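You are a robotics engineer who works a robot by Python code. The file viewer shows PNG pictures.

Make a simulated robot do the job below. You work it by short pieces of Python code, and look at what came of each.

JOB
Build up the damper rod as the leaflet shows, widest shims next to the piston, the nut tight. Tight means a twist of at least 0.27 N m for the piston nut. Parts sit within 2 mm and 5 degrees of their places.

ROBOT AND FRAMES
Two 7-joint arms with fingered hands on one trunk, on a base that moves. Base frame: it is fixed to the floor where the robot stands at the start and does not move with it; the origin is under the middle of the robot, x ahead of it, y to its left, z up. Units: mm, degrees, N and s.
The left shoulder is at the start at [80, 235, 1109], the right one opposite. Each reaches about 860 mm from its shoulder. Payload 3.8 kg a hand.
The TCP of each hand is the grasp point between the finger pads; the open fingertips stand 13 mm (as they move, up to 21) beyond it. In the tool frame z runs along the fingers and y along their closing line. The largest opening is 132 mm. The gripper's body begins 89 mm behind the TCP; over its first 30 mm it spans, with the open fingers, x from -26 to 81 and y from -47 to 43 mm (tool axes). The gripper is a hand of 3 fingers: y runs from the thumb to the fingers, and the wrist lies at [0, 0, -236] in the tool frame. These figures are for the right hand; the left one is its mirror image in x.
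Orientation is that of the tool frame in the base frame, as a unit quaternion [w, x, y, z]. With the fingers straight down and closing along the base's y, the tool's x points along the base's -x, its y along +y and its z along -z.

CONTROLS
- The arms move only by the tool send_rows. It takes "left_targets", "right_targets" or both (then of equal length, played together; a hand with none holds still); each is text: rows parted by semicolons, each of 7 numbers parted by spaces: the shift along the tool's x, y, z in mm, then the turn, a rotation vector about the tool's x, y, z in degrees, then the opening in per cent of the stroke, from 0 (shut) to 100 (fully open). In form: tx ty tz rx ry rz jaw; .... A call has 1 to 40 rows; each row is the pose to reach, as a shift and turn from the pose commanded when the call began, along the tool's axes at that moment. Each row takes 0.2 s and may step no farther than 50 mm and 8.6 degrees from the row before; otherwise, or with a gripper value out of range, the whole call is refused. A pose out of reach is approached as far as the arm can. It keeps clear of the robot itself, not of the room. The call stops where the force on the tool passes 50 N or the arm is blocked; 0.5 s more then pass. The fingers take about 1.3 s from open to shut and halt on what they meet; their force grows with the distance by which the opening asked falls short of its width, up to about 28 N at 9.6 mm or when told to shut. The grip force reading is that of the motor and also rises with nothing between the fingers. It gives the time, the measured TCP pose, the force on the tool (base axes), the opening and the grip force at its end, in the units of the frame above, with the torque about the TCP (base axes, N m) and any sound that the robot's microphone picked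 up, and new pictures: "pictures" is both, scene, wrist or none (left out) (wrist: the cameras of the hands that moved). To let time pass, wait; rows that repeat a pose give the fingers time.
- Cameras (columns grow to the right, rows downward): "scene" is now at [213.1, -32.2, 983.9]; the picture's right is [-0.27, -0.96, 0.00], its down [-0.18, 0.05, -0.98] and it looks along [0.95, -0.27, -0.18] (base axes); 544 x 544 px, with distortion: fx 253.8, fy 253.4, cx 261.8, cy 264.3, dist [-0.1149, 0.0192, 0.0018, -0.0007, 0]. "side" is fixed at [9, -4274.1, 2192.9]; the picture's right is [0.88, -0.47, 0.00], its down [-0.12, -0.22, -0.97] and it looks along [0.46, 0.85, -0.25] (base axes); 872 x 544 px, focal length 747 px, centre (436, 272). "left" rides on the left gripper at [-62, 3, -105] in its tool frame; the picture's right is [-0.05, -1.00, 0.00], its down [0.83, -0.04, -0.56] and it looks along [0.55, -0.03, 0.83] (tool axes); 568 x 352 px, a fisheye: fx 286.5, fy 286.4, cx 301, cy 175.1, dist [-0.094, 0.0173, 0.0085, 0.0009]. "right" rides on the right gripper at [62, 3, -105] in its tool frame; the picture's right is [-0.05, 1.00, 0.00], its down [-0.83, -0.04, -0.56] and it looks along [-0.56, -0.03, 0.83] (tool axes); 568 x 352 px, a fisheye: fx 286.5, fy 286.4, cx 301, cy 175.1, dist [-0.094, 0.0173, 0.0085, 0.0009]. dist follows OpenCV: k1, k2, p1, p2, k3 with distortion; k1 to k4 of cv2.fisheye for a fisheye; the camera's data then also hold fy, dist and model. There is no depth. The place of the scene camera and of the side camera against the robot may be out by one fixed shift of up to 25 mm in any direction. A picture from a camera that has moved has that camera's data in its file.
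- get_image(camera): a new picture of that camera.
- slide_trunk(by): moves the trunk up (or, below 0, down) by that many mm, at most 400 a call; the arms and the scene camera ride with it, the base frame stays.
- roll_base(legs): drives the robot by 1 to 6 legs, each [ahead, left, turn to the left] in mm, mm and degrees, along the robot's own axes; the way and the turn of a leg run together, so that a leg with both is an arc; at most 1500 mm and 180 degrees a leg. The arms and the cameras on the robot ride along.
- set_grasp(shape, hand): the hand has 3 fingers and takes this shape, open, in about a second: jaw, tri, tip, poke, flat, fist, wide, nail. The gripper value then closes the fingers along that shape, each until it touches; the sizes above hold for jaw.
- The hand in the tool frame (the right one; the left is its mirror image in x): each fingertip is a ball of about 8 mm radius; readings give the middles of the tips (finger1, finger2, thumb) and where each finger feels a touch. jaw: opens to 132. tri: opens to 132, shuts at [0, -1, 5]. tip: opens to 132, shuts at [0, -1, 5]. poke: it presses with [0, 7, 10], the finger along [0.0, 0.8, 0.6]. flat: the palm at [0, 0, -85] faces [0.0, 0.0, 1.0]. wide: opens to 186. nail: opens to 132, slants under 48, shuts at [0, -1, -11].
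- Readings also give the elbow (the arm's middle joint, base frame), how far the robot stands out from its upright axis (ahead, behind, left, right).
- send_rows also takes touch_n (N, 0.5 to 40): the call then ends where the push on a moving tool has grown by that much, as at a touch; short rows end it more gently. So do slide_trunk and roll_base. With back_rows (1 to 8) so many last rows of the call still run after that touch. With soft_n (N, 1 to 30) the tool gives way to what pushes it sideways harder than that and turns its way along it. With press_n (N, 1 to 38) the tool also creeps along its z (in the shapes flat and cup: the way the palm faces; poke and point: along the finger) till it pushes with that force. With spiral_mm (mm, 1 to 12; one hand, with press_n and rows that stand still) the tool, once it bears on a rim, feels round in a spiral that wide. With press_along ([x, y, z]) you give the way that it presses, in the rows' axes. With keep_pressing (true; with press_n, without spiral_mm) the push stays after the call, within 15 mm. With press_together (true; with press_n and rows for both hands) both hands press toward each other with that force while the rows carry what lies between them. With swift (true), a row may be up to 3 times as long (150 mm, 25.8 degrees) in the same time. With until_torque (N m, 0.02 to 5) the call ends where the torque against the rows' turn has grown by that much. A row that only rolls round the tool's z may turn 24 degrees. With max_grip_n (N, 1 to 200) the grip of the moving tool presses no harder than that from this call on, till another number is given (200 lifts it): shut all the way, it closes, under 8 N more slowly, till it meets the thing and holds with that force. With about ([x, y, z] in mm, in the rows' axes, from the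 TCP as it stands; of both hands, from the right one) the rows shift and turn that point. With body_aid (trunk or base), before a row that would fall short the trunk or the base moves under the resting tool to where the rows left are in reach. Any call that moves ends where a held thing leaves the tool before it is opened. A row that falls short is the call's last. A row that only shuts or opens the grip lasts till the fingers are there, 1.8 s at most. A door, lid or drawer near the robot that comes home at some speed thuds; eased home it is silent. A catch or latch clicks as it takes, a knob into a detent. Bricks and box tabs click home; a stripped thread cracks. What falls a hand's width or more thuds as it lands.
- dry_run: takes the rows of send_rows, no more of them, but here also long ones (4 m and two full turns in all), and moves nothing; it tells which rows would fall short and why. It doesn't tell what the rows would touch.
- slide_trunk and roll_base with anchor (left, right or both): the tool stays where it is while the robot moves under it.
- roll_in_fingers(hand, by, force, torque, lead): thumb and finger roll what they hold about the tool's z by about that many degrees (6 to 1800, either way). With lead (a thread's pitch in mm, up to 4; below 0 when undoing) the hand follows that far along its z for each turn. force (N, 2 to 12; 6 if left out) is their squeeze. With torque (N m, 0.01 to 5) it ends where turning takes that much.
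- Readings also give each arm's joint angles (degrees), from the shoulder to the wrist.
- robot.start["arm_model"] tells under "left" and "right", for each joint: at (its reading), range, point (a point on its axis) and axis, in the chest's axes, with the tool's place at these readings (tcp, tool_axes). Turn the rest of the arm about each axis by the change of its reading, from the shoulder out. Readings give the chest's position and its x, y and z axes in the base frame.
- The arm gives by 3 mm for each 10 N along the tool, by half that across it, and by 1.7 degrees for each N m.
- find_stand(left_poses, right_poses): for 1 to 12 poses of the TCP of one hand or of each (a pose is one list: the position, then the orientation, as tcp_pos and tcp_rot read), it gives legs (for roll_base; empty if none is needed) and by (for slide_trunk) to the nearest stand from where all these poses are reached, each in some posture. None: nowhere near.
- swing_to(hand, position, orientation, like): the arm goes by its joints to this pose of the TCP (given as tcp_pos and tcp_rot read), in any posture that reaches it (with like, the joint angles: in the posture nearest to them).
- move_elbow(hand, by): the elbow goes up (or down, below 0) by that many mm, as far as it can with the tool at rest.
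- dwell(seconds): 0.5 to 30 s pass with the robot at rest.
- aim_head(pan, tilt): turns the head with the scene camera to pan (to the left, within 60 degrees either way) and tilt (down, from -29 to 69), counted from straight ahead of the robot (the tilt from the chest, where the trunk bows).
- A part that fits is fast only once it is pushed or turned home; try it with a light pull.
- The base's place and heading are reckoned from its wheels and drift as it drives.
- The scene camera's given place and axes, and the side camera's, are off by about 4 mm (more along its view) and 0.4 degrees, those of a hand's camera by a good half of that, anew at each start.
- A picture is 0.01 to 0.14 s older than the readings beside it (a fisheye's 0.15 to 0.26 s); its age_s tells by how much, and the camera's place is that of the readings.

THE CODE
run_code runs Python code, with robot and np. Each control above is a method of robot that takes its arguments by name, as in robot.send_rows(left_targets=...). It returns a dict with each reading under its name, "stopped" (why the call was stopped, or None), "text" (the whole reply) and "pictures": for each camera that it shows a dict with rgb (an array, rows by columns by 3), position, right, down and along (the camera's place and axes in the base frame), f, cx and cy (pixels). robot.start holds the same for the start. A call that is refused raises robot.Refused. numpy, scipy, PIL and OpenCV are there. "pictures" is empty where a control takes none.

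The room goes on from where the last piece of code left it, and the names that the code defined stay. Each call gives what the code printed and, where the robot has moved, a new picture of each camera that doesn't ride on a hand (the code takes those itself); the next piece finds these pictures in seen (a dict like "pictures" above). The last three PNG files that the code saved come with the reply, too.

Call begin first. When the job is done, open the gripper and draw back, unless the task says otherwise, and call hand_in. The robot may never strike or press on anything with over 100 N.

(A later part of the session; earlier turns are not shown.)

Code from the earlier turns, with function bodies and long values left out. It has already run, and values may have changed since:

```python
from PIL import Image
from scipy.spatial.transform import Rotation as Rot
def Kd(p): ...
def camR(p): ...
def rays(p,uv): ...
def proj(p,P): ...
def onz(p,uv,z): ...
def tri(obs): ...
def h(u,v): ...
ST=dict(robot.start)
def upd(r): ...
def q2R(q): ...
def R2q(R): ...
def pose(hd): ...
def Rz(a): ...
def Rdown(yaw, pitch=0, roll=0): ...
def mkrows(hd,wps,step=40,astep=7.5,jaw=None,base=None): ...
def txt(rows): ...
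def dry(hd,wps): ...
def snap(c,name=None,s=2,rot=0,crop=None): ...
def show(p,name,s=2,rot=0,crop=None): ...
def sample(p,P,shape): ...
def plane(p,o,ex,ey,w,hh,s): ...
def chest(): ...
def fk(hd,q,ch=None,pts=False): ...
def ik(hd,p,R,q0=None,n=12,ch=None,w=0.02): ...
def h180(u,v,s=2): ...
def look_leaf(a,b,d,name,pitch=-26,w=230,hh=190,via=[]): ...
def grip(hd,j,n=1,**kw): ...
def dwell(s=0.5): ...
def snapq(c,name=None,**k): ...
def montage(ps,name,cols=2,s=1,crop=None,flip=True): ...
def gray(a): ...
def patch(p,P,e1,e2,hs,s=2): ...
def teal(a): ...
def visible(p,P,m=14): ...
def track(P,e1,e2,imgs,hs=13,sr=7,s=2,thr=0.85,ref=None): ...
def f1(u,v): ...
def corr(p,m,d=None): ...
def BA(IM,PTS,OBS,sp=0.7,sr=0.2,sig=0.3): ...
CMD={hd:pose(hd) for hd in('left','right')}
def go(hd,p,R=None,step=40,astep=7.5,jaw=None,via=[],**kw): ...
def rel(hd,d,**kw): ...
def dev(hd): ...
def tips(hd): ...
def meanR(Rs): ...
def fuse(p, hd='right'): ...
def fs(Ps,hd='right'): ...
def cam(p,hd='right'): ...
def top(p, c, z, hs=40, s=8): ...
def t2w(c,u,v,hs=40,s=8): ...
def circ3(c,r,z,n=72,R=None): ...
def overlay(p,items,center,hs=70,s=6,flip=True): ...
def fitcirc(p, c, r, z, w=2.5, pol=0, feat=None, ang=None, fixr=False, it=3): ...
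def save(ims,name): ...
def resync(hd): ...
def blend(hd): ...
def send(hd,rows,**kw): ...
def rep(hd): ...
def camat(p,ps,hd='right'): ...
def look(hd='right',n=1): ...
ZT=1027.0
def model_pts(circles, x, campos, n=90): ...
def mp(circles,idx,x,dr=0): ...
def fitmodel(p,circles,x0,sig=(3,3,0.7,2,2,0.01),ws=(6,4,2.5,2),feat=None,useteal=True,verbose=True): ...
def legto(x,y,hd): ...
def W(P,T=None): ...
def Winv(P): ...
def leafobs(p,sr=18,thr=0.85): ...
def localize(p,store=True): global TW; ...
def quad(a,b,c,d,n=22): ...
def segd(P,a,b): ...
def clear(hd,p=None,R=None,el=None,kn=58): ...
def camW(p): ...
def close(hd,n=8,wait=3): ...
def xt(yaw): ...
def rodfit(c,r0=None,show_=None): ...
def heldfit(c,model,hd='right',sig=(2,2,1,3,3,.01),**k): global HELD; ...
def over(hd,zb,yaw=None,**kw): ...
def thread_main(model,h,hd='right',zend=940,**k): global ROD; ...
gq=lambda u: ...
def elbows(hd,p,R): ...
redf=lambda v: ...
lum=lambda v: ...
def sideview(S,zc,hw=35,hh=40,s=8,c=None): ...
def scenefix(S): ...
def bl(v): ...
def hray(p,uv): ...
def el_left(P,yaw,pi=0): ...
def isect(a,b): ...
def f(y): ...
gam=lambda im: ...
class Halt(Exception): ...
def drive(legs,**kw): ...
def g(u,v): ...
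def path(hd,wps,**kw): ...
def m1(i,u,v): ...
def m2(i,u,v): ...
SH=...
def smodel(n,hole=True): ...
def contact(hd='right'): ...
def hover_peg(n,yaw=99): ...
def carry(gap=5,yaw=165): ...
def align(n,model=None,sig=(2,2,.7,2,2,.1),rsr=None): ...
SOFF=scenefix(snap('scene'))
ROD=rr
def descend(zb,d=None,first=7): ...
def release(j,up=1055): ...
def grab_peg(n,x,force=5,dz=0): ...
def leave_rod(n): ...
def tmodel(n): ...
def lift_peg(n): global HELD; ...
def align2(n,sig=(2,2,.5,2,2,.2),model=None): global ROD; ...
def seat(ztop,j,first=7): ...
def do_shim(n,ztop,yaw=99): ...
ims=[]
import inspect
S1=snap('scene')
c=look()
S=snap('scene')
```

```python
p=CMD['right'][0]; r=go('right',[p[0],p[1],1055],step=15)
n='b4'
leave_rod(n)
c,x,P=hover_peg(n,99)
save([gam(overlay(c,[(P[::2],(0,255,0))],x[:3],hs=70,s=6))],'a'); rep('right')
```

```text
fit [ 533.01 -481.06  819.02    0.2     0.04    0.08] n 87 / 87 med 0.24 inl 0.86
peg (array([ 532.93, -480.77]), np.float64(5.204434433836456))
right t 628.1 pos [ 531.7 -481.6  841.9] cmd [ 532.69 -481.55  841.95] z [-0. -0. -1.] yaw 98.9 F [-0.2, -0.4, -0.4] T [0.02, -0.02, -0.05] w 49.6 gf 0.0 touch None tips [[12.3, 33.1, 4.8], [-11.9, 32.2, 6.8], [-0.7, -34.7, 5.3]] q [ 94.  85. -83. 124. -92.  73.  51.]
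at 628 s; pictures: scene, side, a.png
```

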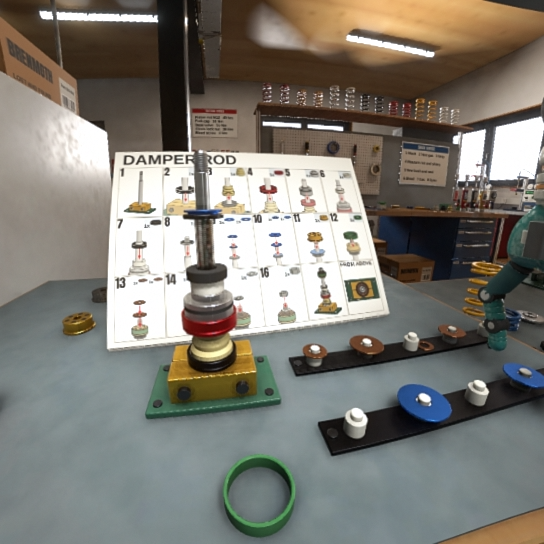

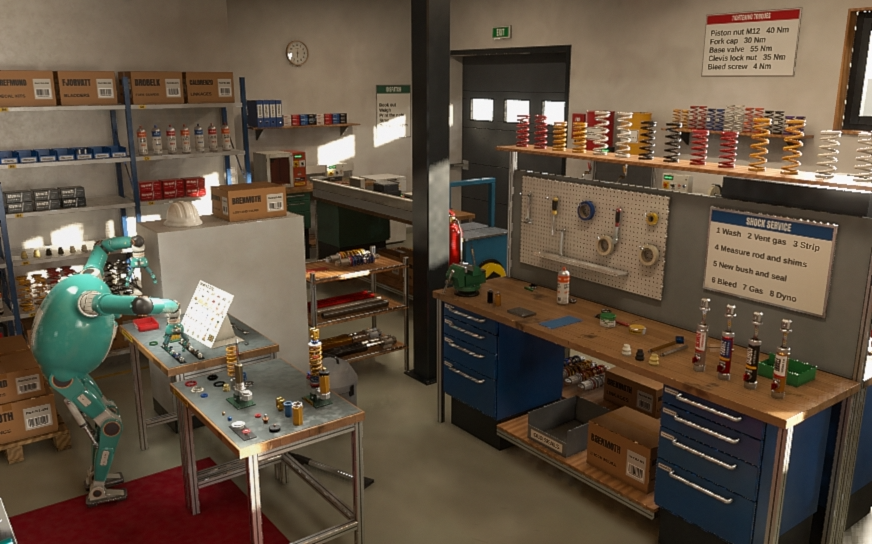

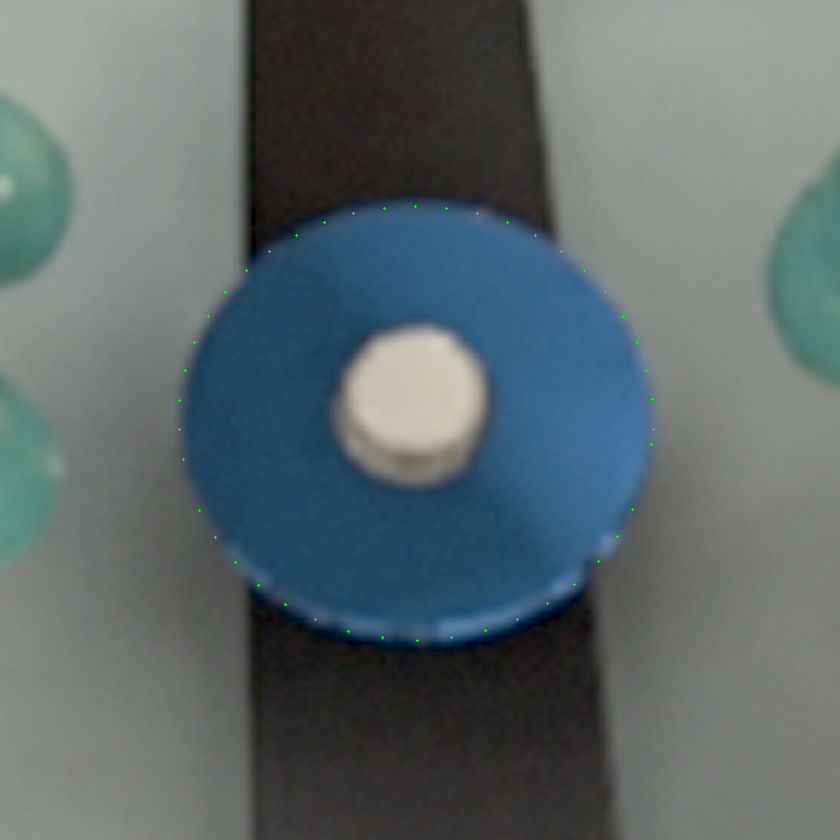

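```python
grab_peg(n,x,force=4,dz=0.3); ct=contact()
for i in range(2):
    grip('right',0); print(contact())
if ct is None or abs(ct[0].mean()-4.8)>1.1 or abs(ct[0]-[5,5,4]).max()>2.2:
    save([overlay(look(),[],x[:3],hs=60,s=6)],'a'); raise Halt('grip')
i0=lift_peg(n); save([i0],'a')
```

```text
right t 631.8 pos [ 530.9 -479.8  824.7] cmd [ 532.45 -480.84  824.64] z [-0. -0. -1.] yaw 98.9 F [1.0, 0.2, 0.1] T [-0.02, -0.02, -0.01] w 29.7 gf 4.0 touch [[9.2, 18.4, 4.8], [-8.0, 17.3, 5.7], [0.9, -17.7, 3.7]] tips [[11.9, 25.0, 5.0], [-12.2, 21.7, 6.1], [0.7, -24.4, 3.8]] q [ 92.  84. -83. 123. -94.  71.  52.]
contact (array([4.8, 5.7, 3.7]), array([-0.2, -0.4, -0.1]))
(array([5.2, 5.8, 4.6]), array([ 0.2, -0.3,  0.8]))
(array([4.9, 6.6, 3.9]), array([-0.1,  0.5,  0.1]))
fit [ 531.69 -482.47  833.9     5.06    0.21   -0.36] n 153 / 180 med 0.29 inl 0.76
HELD [1.54 1.12 4.74] contact (array([5.6, 5.7, 4.1]), array([ 0.6, -0.6,  0.3])) w 29.7
at 634 s; pictures: scene, side, a.png
```

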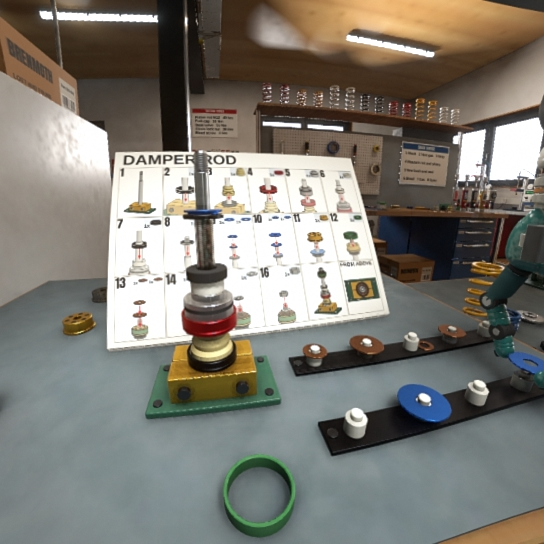

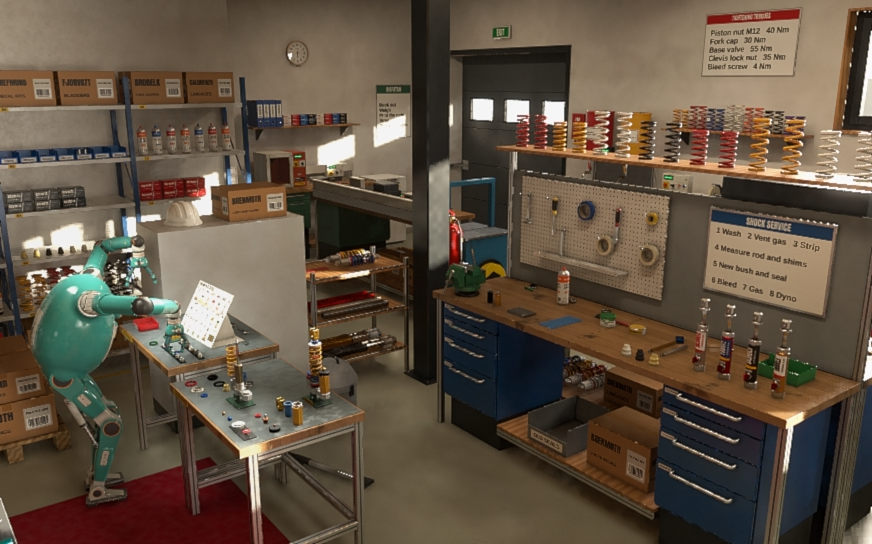

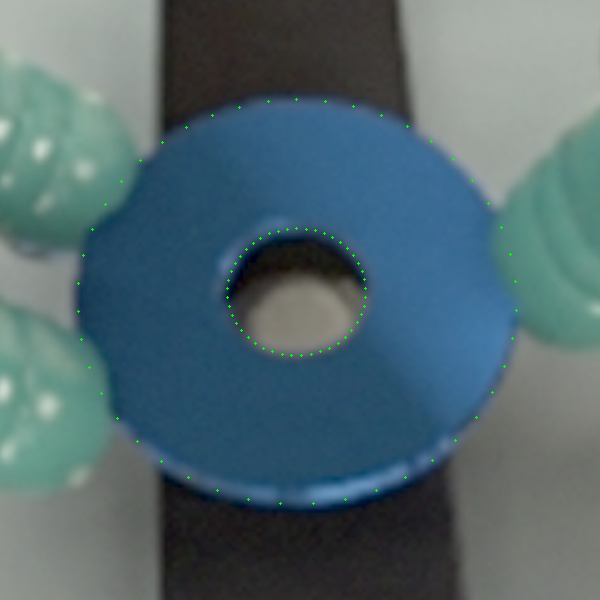

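```python
carry(3.5); d,ims=align2(n); save(ims,'a')
```

```text
fit [ 561.62 -161.38 1030.25   -0.45   -1.05    0.2 ] n 143 / 180 med 0.17 inl 0.75
fit [ 561.88 -162.17 1027.     -0.     -0.     -0.13] n 90 / 90 med 0.13 inl 0.99
offset [ 0.26 -0.79] gap 3.2533510934426886 contact (array([5.3, 5.7, 4.6]), array([-0.7, -0.6,  0.9])) F [0.4, 0.9, 0.6]
fit [ 561.69 -162.06 1030.3    -0.58   -0.54    0.15] n 138 / 180 med 0.18 inl 0.77
fit [ 562.07 -161.97 1027.     -0.     -0.     -0.05] n 90 / 90 med 0.13 inl 1.00
offset [0.37 0.08] gap 3.304627013727668 contact (array([4.7, 6.1, 4.8]), array([-1.3, -0.2,  1.1])) F [-0.2, -0.7, 0.2]
at 642 s; pictures: scene, side, a.png
```

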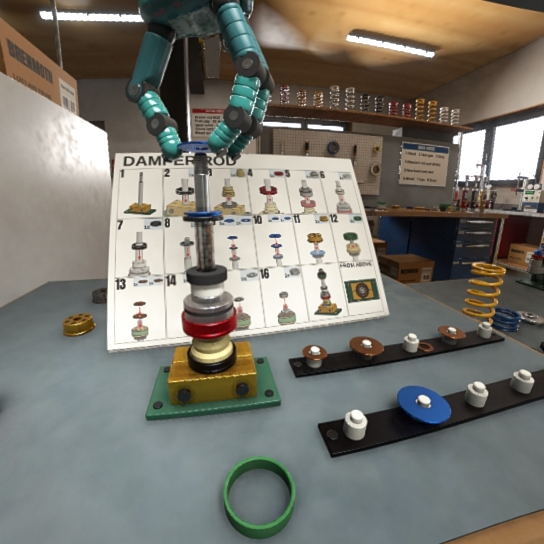

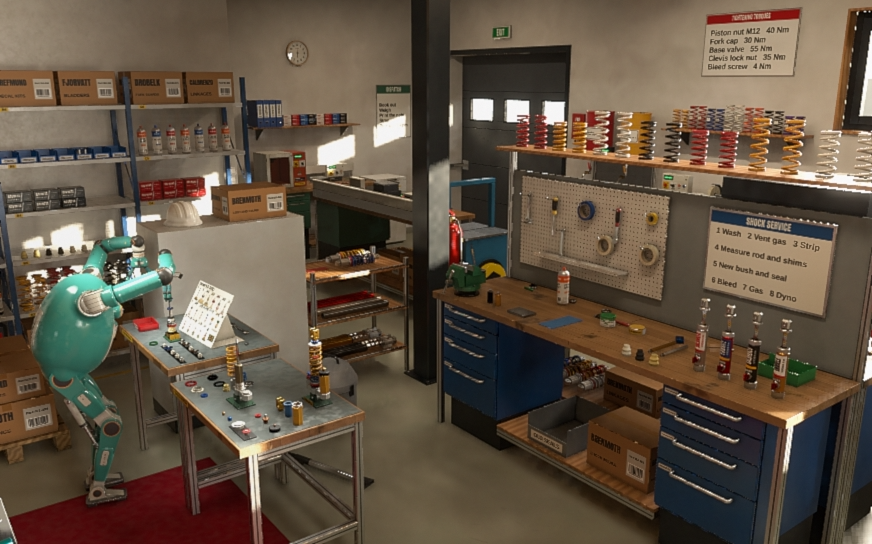

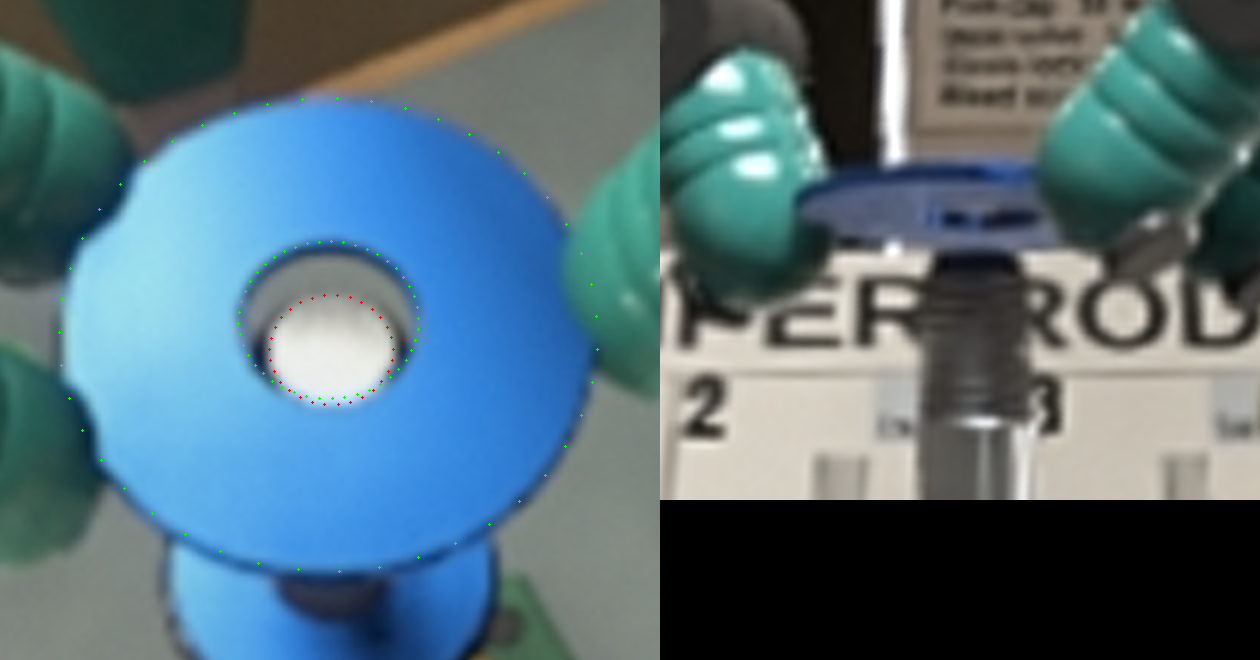

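```python
rel('right',[d[0],d[1],0])
save(seat(978,(2*SH[n][0]+11)/1.32),'b')
```

```text
right t 644.7 pos [ 560.5 -159.9 1028.3] cmd [ 561.15 -160.68 1028.45] z [ 0. -0. -1.] yaw 164.8 F [-0.7, 1.2, -0.1] T [-0.02, 0.02, 0.0] w 27.6 gf 3.0 touch [[9.8, 19.0, 5.0], None, [1.1, -16.9, 4.7]] tips [[12.1, 24.2, 5.9], [-12.4, 18.8, 4.5], [-0.1, -23.1, 4.0]] q [123.  34. -72.  91. -74.  95.  10.]
STOPPED: stopped in row 5 (right hand): the held thing left the tool; the commanded pose is now the measured one
>> stopped in row 5 (right hand): the held thing left the tool; the commanded pose is now the measured one
right t 646.1 pos [ 561.7 -158.9 1021.1] cmd [ 561.7 -158.9 1021.1] z [-0. -0. -1.] yaw 164.8 F [0.1, 0.9, 0.6] T [-0.01, 0.0, -0.01] w 27.7 gf 3.2 touch [None, None, [0.8, -14.8, 3.0]] tips [[12.2, 22.1, 5.5], [-11.9, 18.9, 4.1], [-0.4, -22.1, 3.9]] q [123.  34. -72.  91. -75.  95.  10.]
part bottom 1016.0376986330523
Traceback (most recent call last):
  File "code98", line 2, in <module>
    save(seat(978,(2*SH[n][0]+11)/1.32),'b')
         ~~~~^^^^^^^^^^^^^^^^^^^^^^^^^^
  File "code87", line 4, in seat
    if not ok: raise Halt('touch on the way')
               ^^^^^^^^^^^^^^^^^^^^^^^^^^^^^^
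Halt: touch on the way
at 646 s; pictures: scene, side
```

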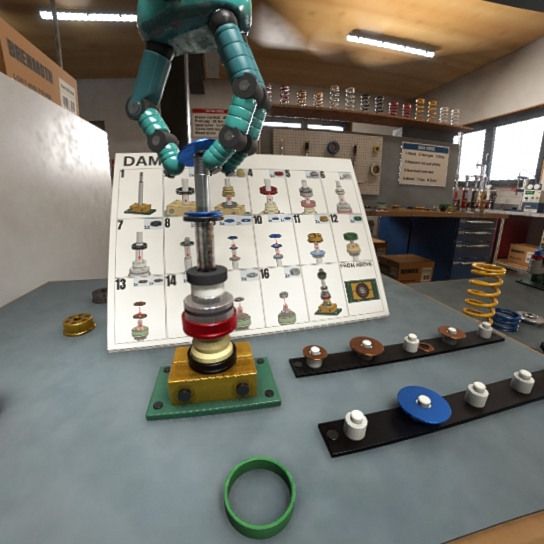

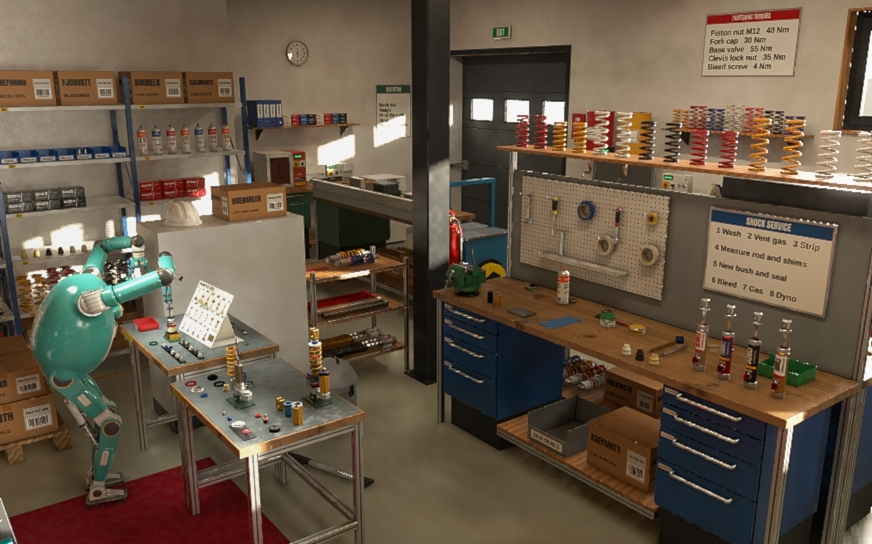

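```python
c=camat(snap('right'),CMD['right'],'right'); S=snap('scene')
save([overlay(c,[],[*ROD,1022],hs=75,s=5),sideview(S,1022,35,30,10)[0]],'a')
```

```text
at 649 s; pictures: a.png
```

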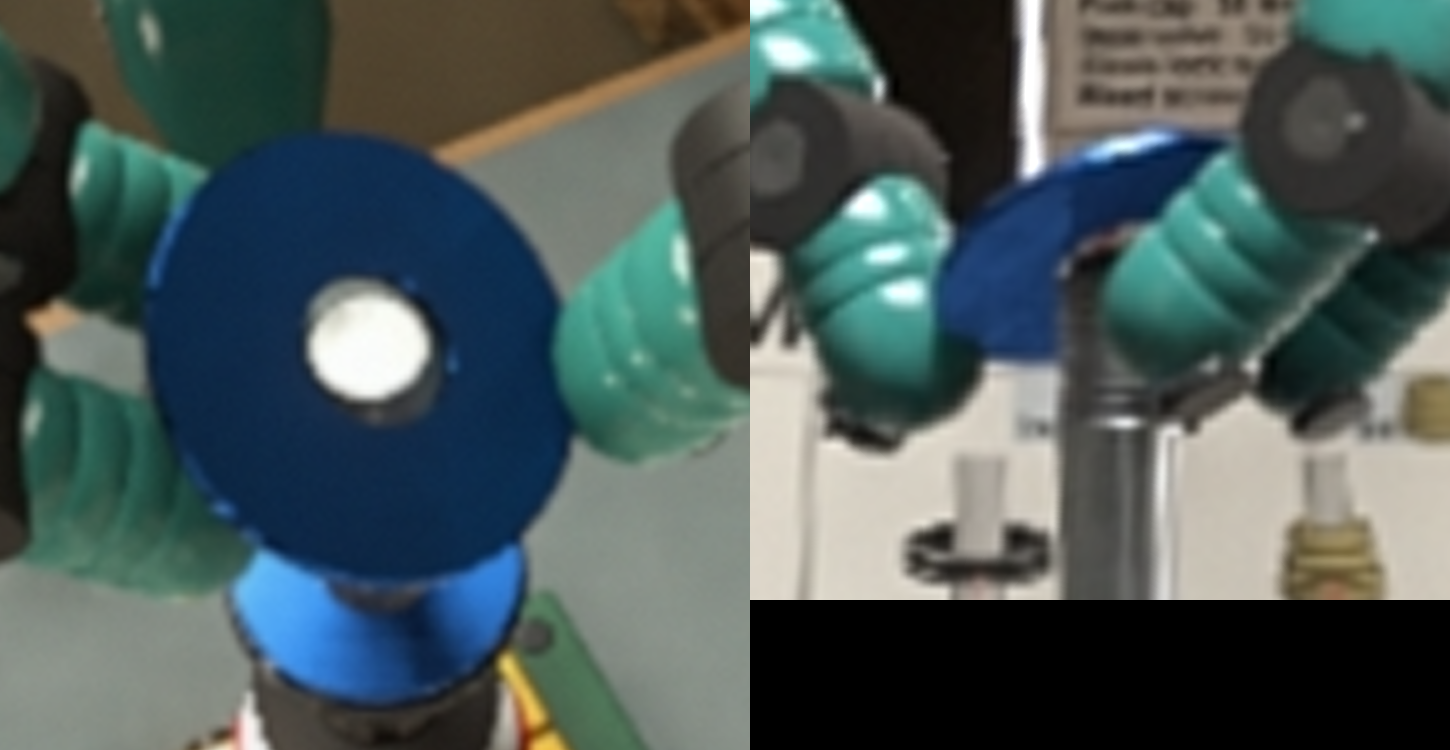

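```python
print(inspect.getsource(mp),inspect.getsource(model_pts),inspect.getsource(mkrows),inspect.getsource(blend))
best=[]
for a in (-30,-15,0,15,30):
  for b in (-30,-15,0,15,30):
    try:
        x,P=fitmodel(c,[(19,0.9,'all'),(6.2,0.9,'all')],[*ROD,1024,a,b,0],sig=(3,3,3,20,20,.1),ws=(10,8,6,4,2.5,2),verbose=False)
        best.append(x)
    except Exception as e: pass
print(np.round(np.array(best),1))
rr,P2=fitmodel(c,[(4.55,0,'all')],[*ROD,ZT],sig=(3,3,.01,.01,.01,.08),ws=(4,3,2,1.5),useteal=False,feat=lum)
print(c['tcp'])
```

```text
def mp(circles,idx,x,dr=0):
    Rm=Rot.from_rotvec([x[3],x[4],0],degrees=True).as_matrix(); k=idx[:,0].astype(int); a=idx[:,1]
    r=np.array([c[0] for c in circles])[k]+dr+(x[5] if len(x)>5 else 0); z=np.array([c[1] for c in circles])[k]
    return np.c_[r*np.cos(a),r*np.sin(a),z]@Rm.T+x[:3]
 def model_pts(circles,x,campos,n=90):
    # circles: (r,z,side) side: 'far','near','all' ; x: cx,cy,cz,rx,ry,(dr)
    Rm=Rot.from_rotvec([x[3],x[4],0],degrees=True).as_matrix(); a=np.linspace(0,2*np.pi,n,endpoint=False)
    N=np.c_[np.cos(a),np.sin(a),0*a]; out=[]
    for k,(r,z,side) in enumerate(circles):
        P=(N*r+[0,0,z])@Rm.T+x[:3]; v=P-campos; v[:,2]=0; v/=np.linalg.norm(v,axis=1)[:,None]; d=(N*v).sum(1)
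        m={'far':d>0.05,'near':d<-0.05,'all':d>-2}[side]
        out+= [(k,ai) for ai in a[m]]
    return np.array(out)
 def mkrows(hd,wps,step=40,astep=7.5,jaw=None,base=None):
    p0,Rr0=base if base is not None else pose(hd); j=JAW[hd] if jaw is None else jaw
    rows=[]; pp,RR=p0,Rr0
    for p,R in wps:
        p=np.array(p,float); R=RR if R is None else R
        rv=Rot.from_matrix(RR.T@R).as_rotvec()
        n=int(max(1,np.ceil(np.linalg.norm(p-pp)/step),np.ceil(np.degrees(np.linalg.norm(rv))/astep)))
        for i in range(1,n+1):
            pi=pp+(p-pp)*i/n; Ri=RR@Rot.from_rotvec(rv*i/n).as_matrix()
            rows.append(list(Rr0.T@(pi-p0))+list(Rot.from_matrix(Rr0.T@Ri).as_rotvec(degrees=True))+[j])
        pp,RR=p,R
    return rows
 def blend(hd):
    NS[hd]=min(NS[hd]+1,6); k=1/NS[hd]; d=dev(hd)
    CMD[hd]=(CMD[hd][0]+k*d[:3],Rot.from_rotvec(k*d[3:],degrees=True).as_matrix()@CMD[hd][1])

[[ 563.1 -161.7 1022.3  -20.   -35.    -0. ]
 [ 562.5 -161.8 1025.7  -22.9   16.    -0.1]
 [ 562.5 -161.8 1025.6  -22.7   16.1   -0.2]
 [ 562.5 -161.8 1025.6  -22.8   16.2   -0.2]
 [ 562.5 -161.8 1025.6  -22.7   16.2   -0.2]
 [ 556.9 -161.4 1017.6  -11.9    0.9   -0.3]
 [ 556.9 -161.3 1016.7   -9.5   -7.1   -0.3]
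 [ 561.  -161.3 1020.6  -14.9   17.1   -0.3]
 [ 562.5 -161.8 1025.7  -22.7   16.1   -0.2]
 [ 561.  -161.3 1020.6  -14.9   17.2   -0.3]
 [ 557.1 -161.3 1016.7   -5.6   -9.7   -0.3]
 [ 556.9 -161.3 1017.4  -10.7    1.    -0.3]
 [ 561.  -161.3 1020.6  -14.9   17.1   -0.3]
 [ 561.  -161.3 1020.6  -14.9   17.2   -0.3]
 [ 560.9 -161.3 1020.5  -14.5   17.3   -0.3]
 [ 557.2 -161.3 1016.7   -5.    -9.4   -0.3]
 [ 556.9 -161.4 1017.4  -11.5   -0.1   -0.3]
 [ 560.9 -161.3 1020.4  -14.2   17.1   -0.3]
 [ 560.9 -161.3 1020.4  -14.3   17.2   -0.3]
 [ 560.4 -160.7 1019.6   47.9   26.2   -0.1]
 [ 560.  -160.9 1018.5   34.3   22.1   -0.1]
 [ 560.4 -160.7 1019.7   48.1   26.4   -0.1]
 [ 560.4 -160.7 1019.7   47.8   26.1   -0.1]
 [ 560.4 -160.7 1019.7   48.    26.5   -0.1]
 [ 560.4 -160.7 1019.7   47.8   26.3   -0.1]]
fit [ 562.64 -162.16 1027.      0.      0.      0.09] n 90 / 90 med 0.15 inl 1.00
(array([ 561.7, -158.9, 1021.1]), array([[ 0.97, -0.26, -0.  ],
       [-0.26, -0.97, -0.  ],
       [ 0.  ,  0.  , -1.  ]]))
at 649 s; pictures: none, as the robot has not moved
```

```python
ims=[]
for x0 in ([562.5,-161.8,1025.6,-22.7,16.2,0],[560.4,-160.7,1019.7,47.8,26.3,0]):
    x,P=fitmodel(c,[(19,0.9,'all'),(6.2,0.9,'all')],x0,sig=(3,3,3,20,20,.1),ws=(2.5,2))
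    ims.append(overlay(c,[(P,(0,255,0)),(P2[::3],(255,0,0))],[*ROD,1022],hs=70,s=4))
    ims.append(overlay(S,[(P+SOFF,(0,255,0)),(P2[::3]+SOFF,(255,0,0))],np.r_[ROD,1022]+SOFF,hs=25,s=10,flip=False))
save(ims[:2],'a'); save(ims[2:],'b')
```

```text
fit [ 562.58 -161.84 1025.8   -22.76   16.08   -0.16] n 144 / 180 med 0.28 inl 0.60
fit [ 560.19 -160.58 1019.12   47.6    26.31   -0.05] n 133 / 180 med 0.32 inl 0.71
at 649 s; pictures: a.png, b.png
```

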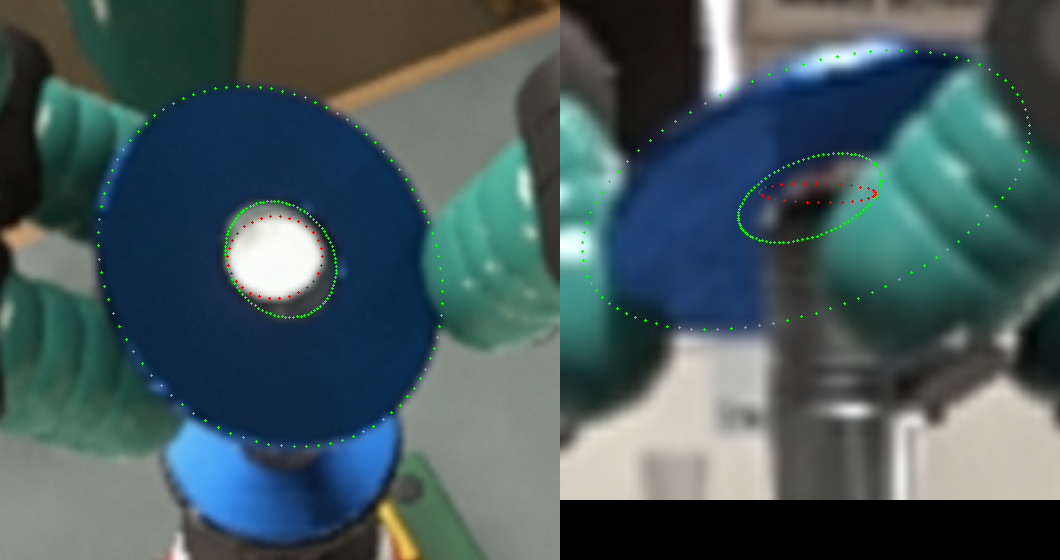

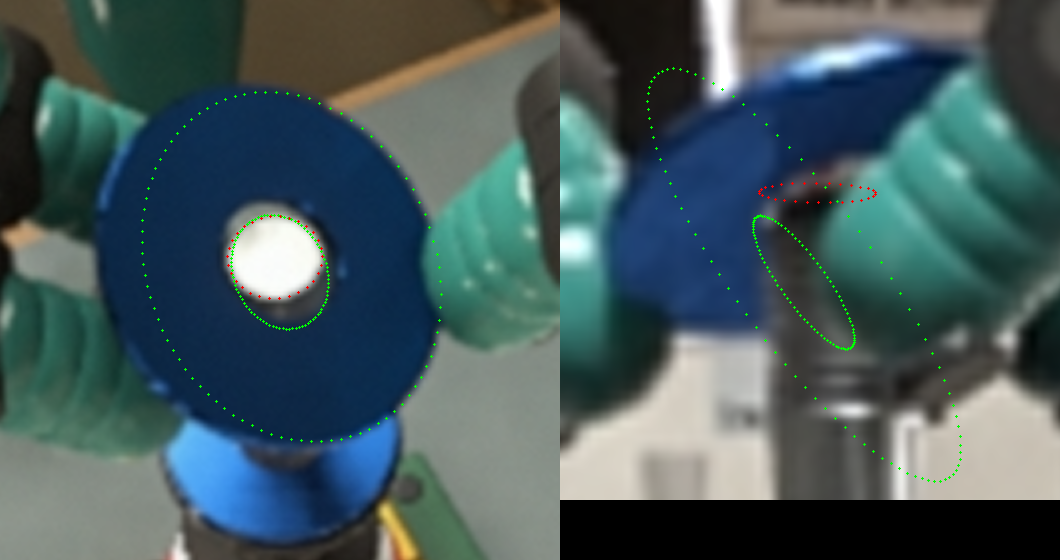

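```python
dwell(0.5); rep('right')
x=np.array([562.58,-161.84,1025.8]); rv=np.array([-22.76,16.08,0]); Rm=Rot.from_rotvec(rv,degrees=True).as_matrix()
low=np.array([rv[1],-rv[0],0]); low/=np.linalg.norm(low); piv=x+Rm@low*6.2; print(piv)
p0,R0_=CMD['right']
def lev(a,dz=0):
    Q=Rot.from_rotvec(-rv/np.linalg.norm(rv)*a,degrees=True).as_matrix(); return piv+Q@(p0-piv)+[0,0,dz],Q@R0_
wps=[lev(a,-a/10) for a in np.arange(2,21,2)]
rows=mkrows('right',wps,base=CMD['right']); print(np.round(rows,1))
print(robot.dry_run(right_targets=txt(rows))['text'])
for t in ST['right_fingertips']:
    pp,RR=wps[-1]; q=pp+RR@t; print(q, np.linalg.norm(q[:2]-ROD))
```

```text
right t 651.4 pos [ 561.8 -158.4 1021.1] cmd [ 561.7 -158.9 1021.1] z [ 0. -0. -1.] yaw 164.9 F [0.5, 2.1, -0.9] T [0.01, 0.02, 0.03] w 25.5 gf 4.4 touch [None, None, [1.1, -15.2, 3.4]] tips [[12.3, 19.9, 5.2], [-11.7, 16.8, 4.6], [-0.2, -20.4, 4.5]] q [123.  34. -72.  91. -75.  95.  10.]
[ 565.74 -157.36 1022.9 ]
[[ 0.  -0.1  0.3  1.9  0.7  0.   0. ]
 [ 0.  -0.1  0.6  3.8  1.4  0.   0. ]
 [ 0.1 -0.2  1.   5.6  2.1  0.   0. ]
 [ 0.1 -0.3  1.3  7.5  2.7  0.   0. ]
 [ 0.1 -0.3  1.6  9.4  3.4  0.   0. ]
 [ 0.2 -0.4  1.9 11.3  4.1  0.   0. ]
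 [ 0.2 -0.5  2.2 13.2  4.8  0.   0. ]
 [ 0.2 -0.6  2.5 15.   5.5  0.   0. ]
 [ 0.3 -0.7  2.8 16.9  6.2  0.   0. ]
 [ 0.3 -0.8  3.1 18.8  6.9  0.   0. ]]
every row is in reach
right fingertips at the last pose, as now bent (base frame): [[569.0, -179.0, 1009.0], [547.0, -170.0, 1008.0], [567.0, -138.0, 1022.0]]
[ 570.36 -178.5  1008.18] 18.496101454328635
[ 548.08 -169.13 1006.91] 15.710594040156908
[ 567.56 -138.16 1020.24] 24.436939688959757
at 652 s; pictures: scene, side
```

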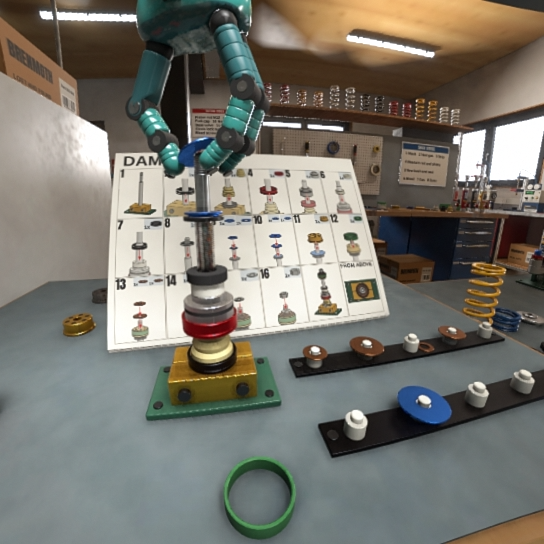

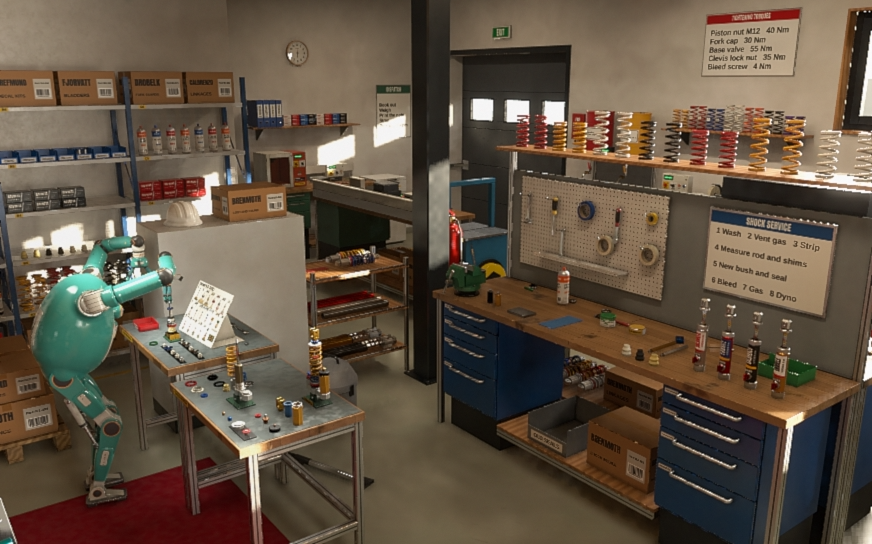

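```python
def shot(x0,n='b4'):
    c=camat(snap('right'),CMD['right'],'right'); S=snap('scene')
    x,P=fitmodel(c,tmodel(n),x0,sig=(3,3,3,10,10,.1),ws=(8,6,4,2.5,2))
    return x,[overlay(c,[(P[::2],(0,255,0))],[*ROD,x0[2]],hs=70,s=4),sideview(S,x0[2],35,28,10)[0]]
x,i0=shot([562.58,-161.84,1025.8,-22.76,16.08,0])
if np.linalg.norm(x[:3]-[562.58,-161.84,1025.8])<2:
    wps=[lev(a,-a/10) for a in np.arange(2,11,2)]
    send('right',mkrows('right',wps,base=CMD['right'])); rep('right')
    x,i1=shot([562.4,-161.84,1024,-14,10,0]); save(i1,'b')
save(i0,'a')
```

```text
fit [ 562.71 -162.1  1025.86  -21.6    16.3    -0.16] n 145 / 180 med 0.32 inl 0.63
>> heard: thud
right t 657.1 pos [ 560.9 -158.8 1021. ] cmd [ 561.41 -158.7  1020.25] z [ 0.1   0.14 -0.99] yaw 165.3 F [0.3, -0.6, 0.4] T [0.02, 0.0, -0.02] w 5.7 gf 0.1 touch [[5.2, 8.2, 5.3], None, [1.1, -2.2, 2.6]] tips [[13.0, 12.3, 5.1], [-12.3, 11.6, 4.5], [-0.7, -11.3, 3.8]] q [120.  40. -70. 101. -80.  87.  14.]
fit [ 565.87 -164.39 1030.93  -29.03   25.33   -0.09] n 114 / 180 med 0.47 inl 0.54
at 657 s; pictures: scene, side, b.png, a.png
```

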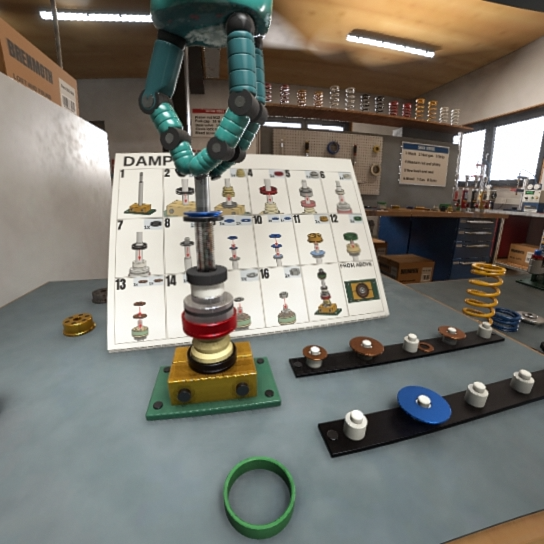

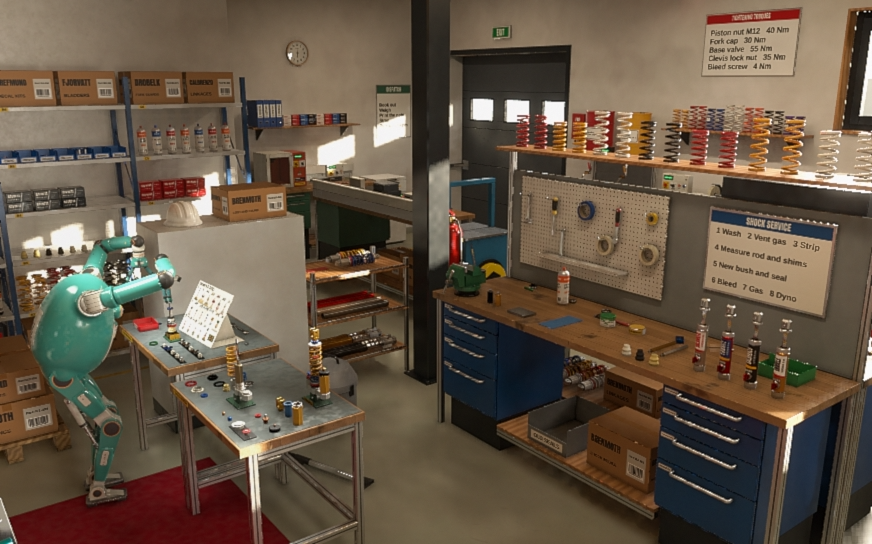

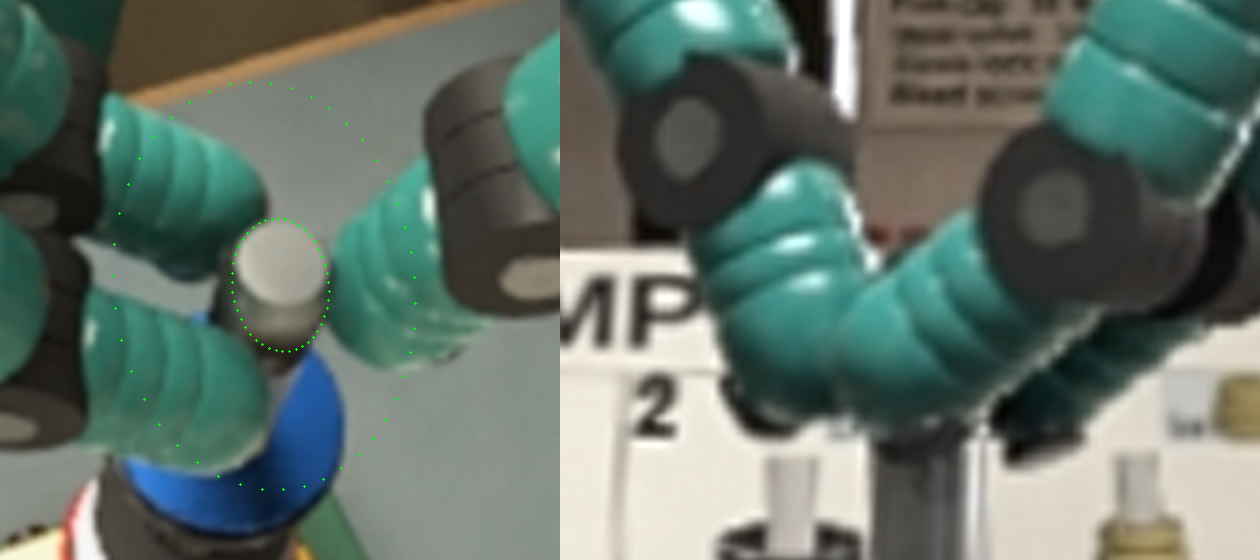

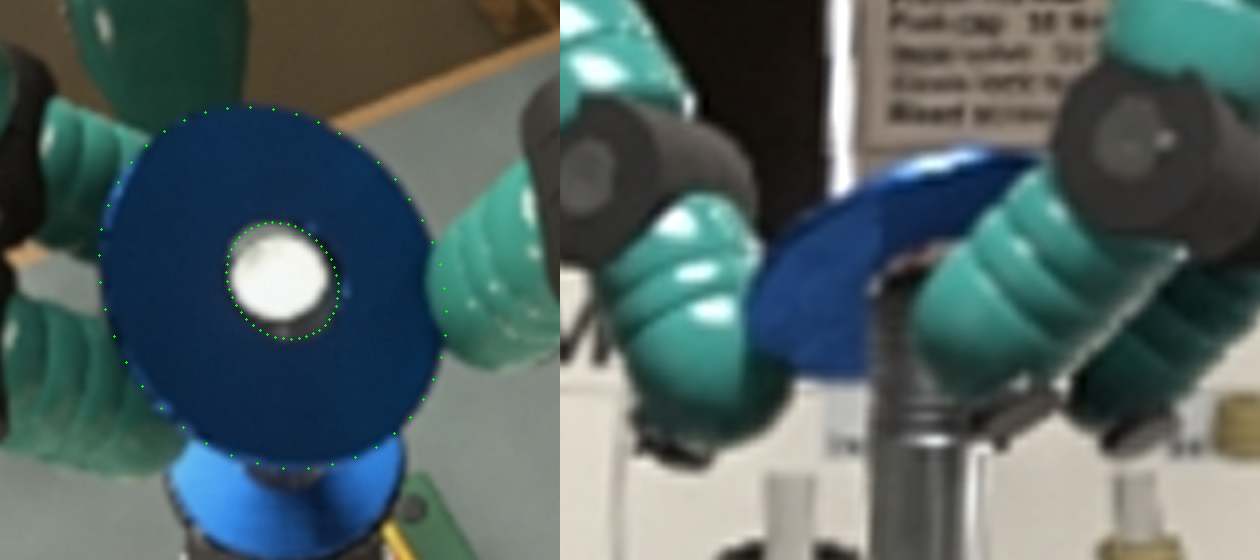

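```python
grip('right',40,n=3); p=CMD['right'][0]
go('right',[p[0],p[1],1075],Rdown(165),step=15); rep('right')
c=look(); cl=look('left'); S=snap('scene')
Image.fromarray(gam(c['rgb'])).resize((1136,704),Image.BICUBIC).save('a.png')
Image.fromarray(gam(cl['rgb'])).resize((1136,704),Image.BICUBIC).save('b.png')
Image.fromarray(S['rgb']).resize((1088,1088),Image.BICUBIC).save('c.png')
```

```text
right t 660.4 pos [ 560.4 -159.7 1075.8] cmd [ 561.07 -159.03 1075.27] z [ 0.  0. -1.] yaw 164.9 F [-0.2, -0.3, 0.1] T [-0.02, 0.04, 0.01] w 52.4 gf 0.1 touch None tips [[12.2, 33.9, 6.2], [-11.8, 33.2, 5.9], [0.4, -35.9, 3.7]] q [127.  34. -70.  87. -71.  99.   8.]
at 661 s; pictures: scene, side, a.png, b.png, c.png
```

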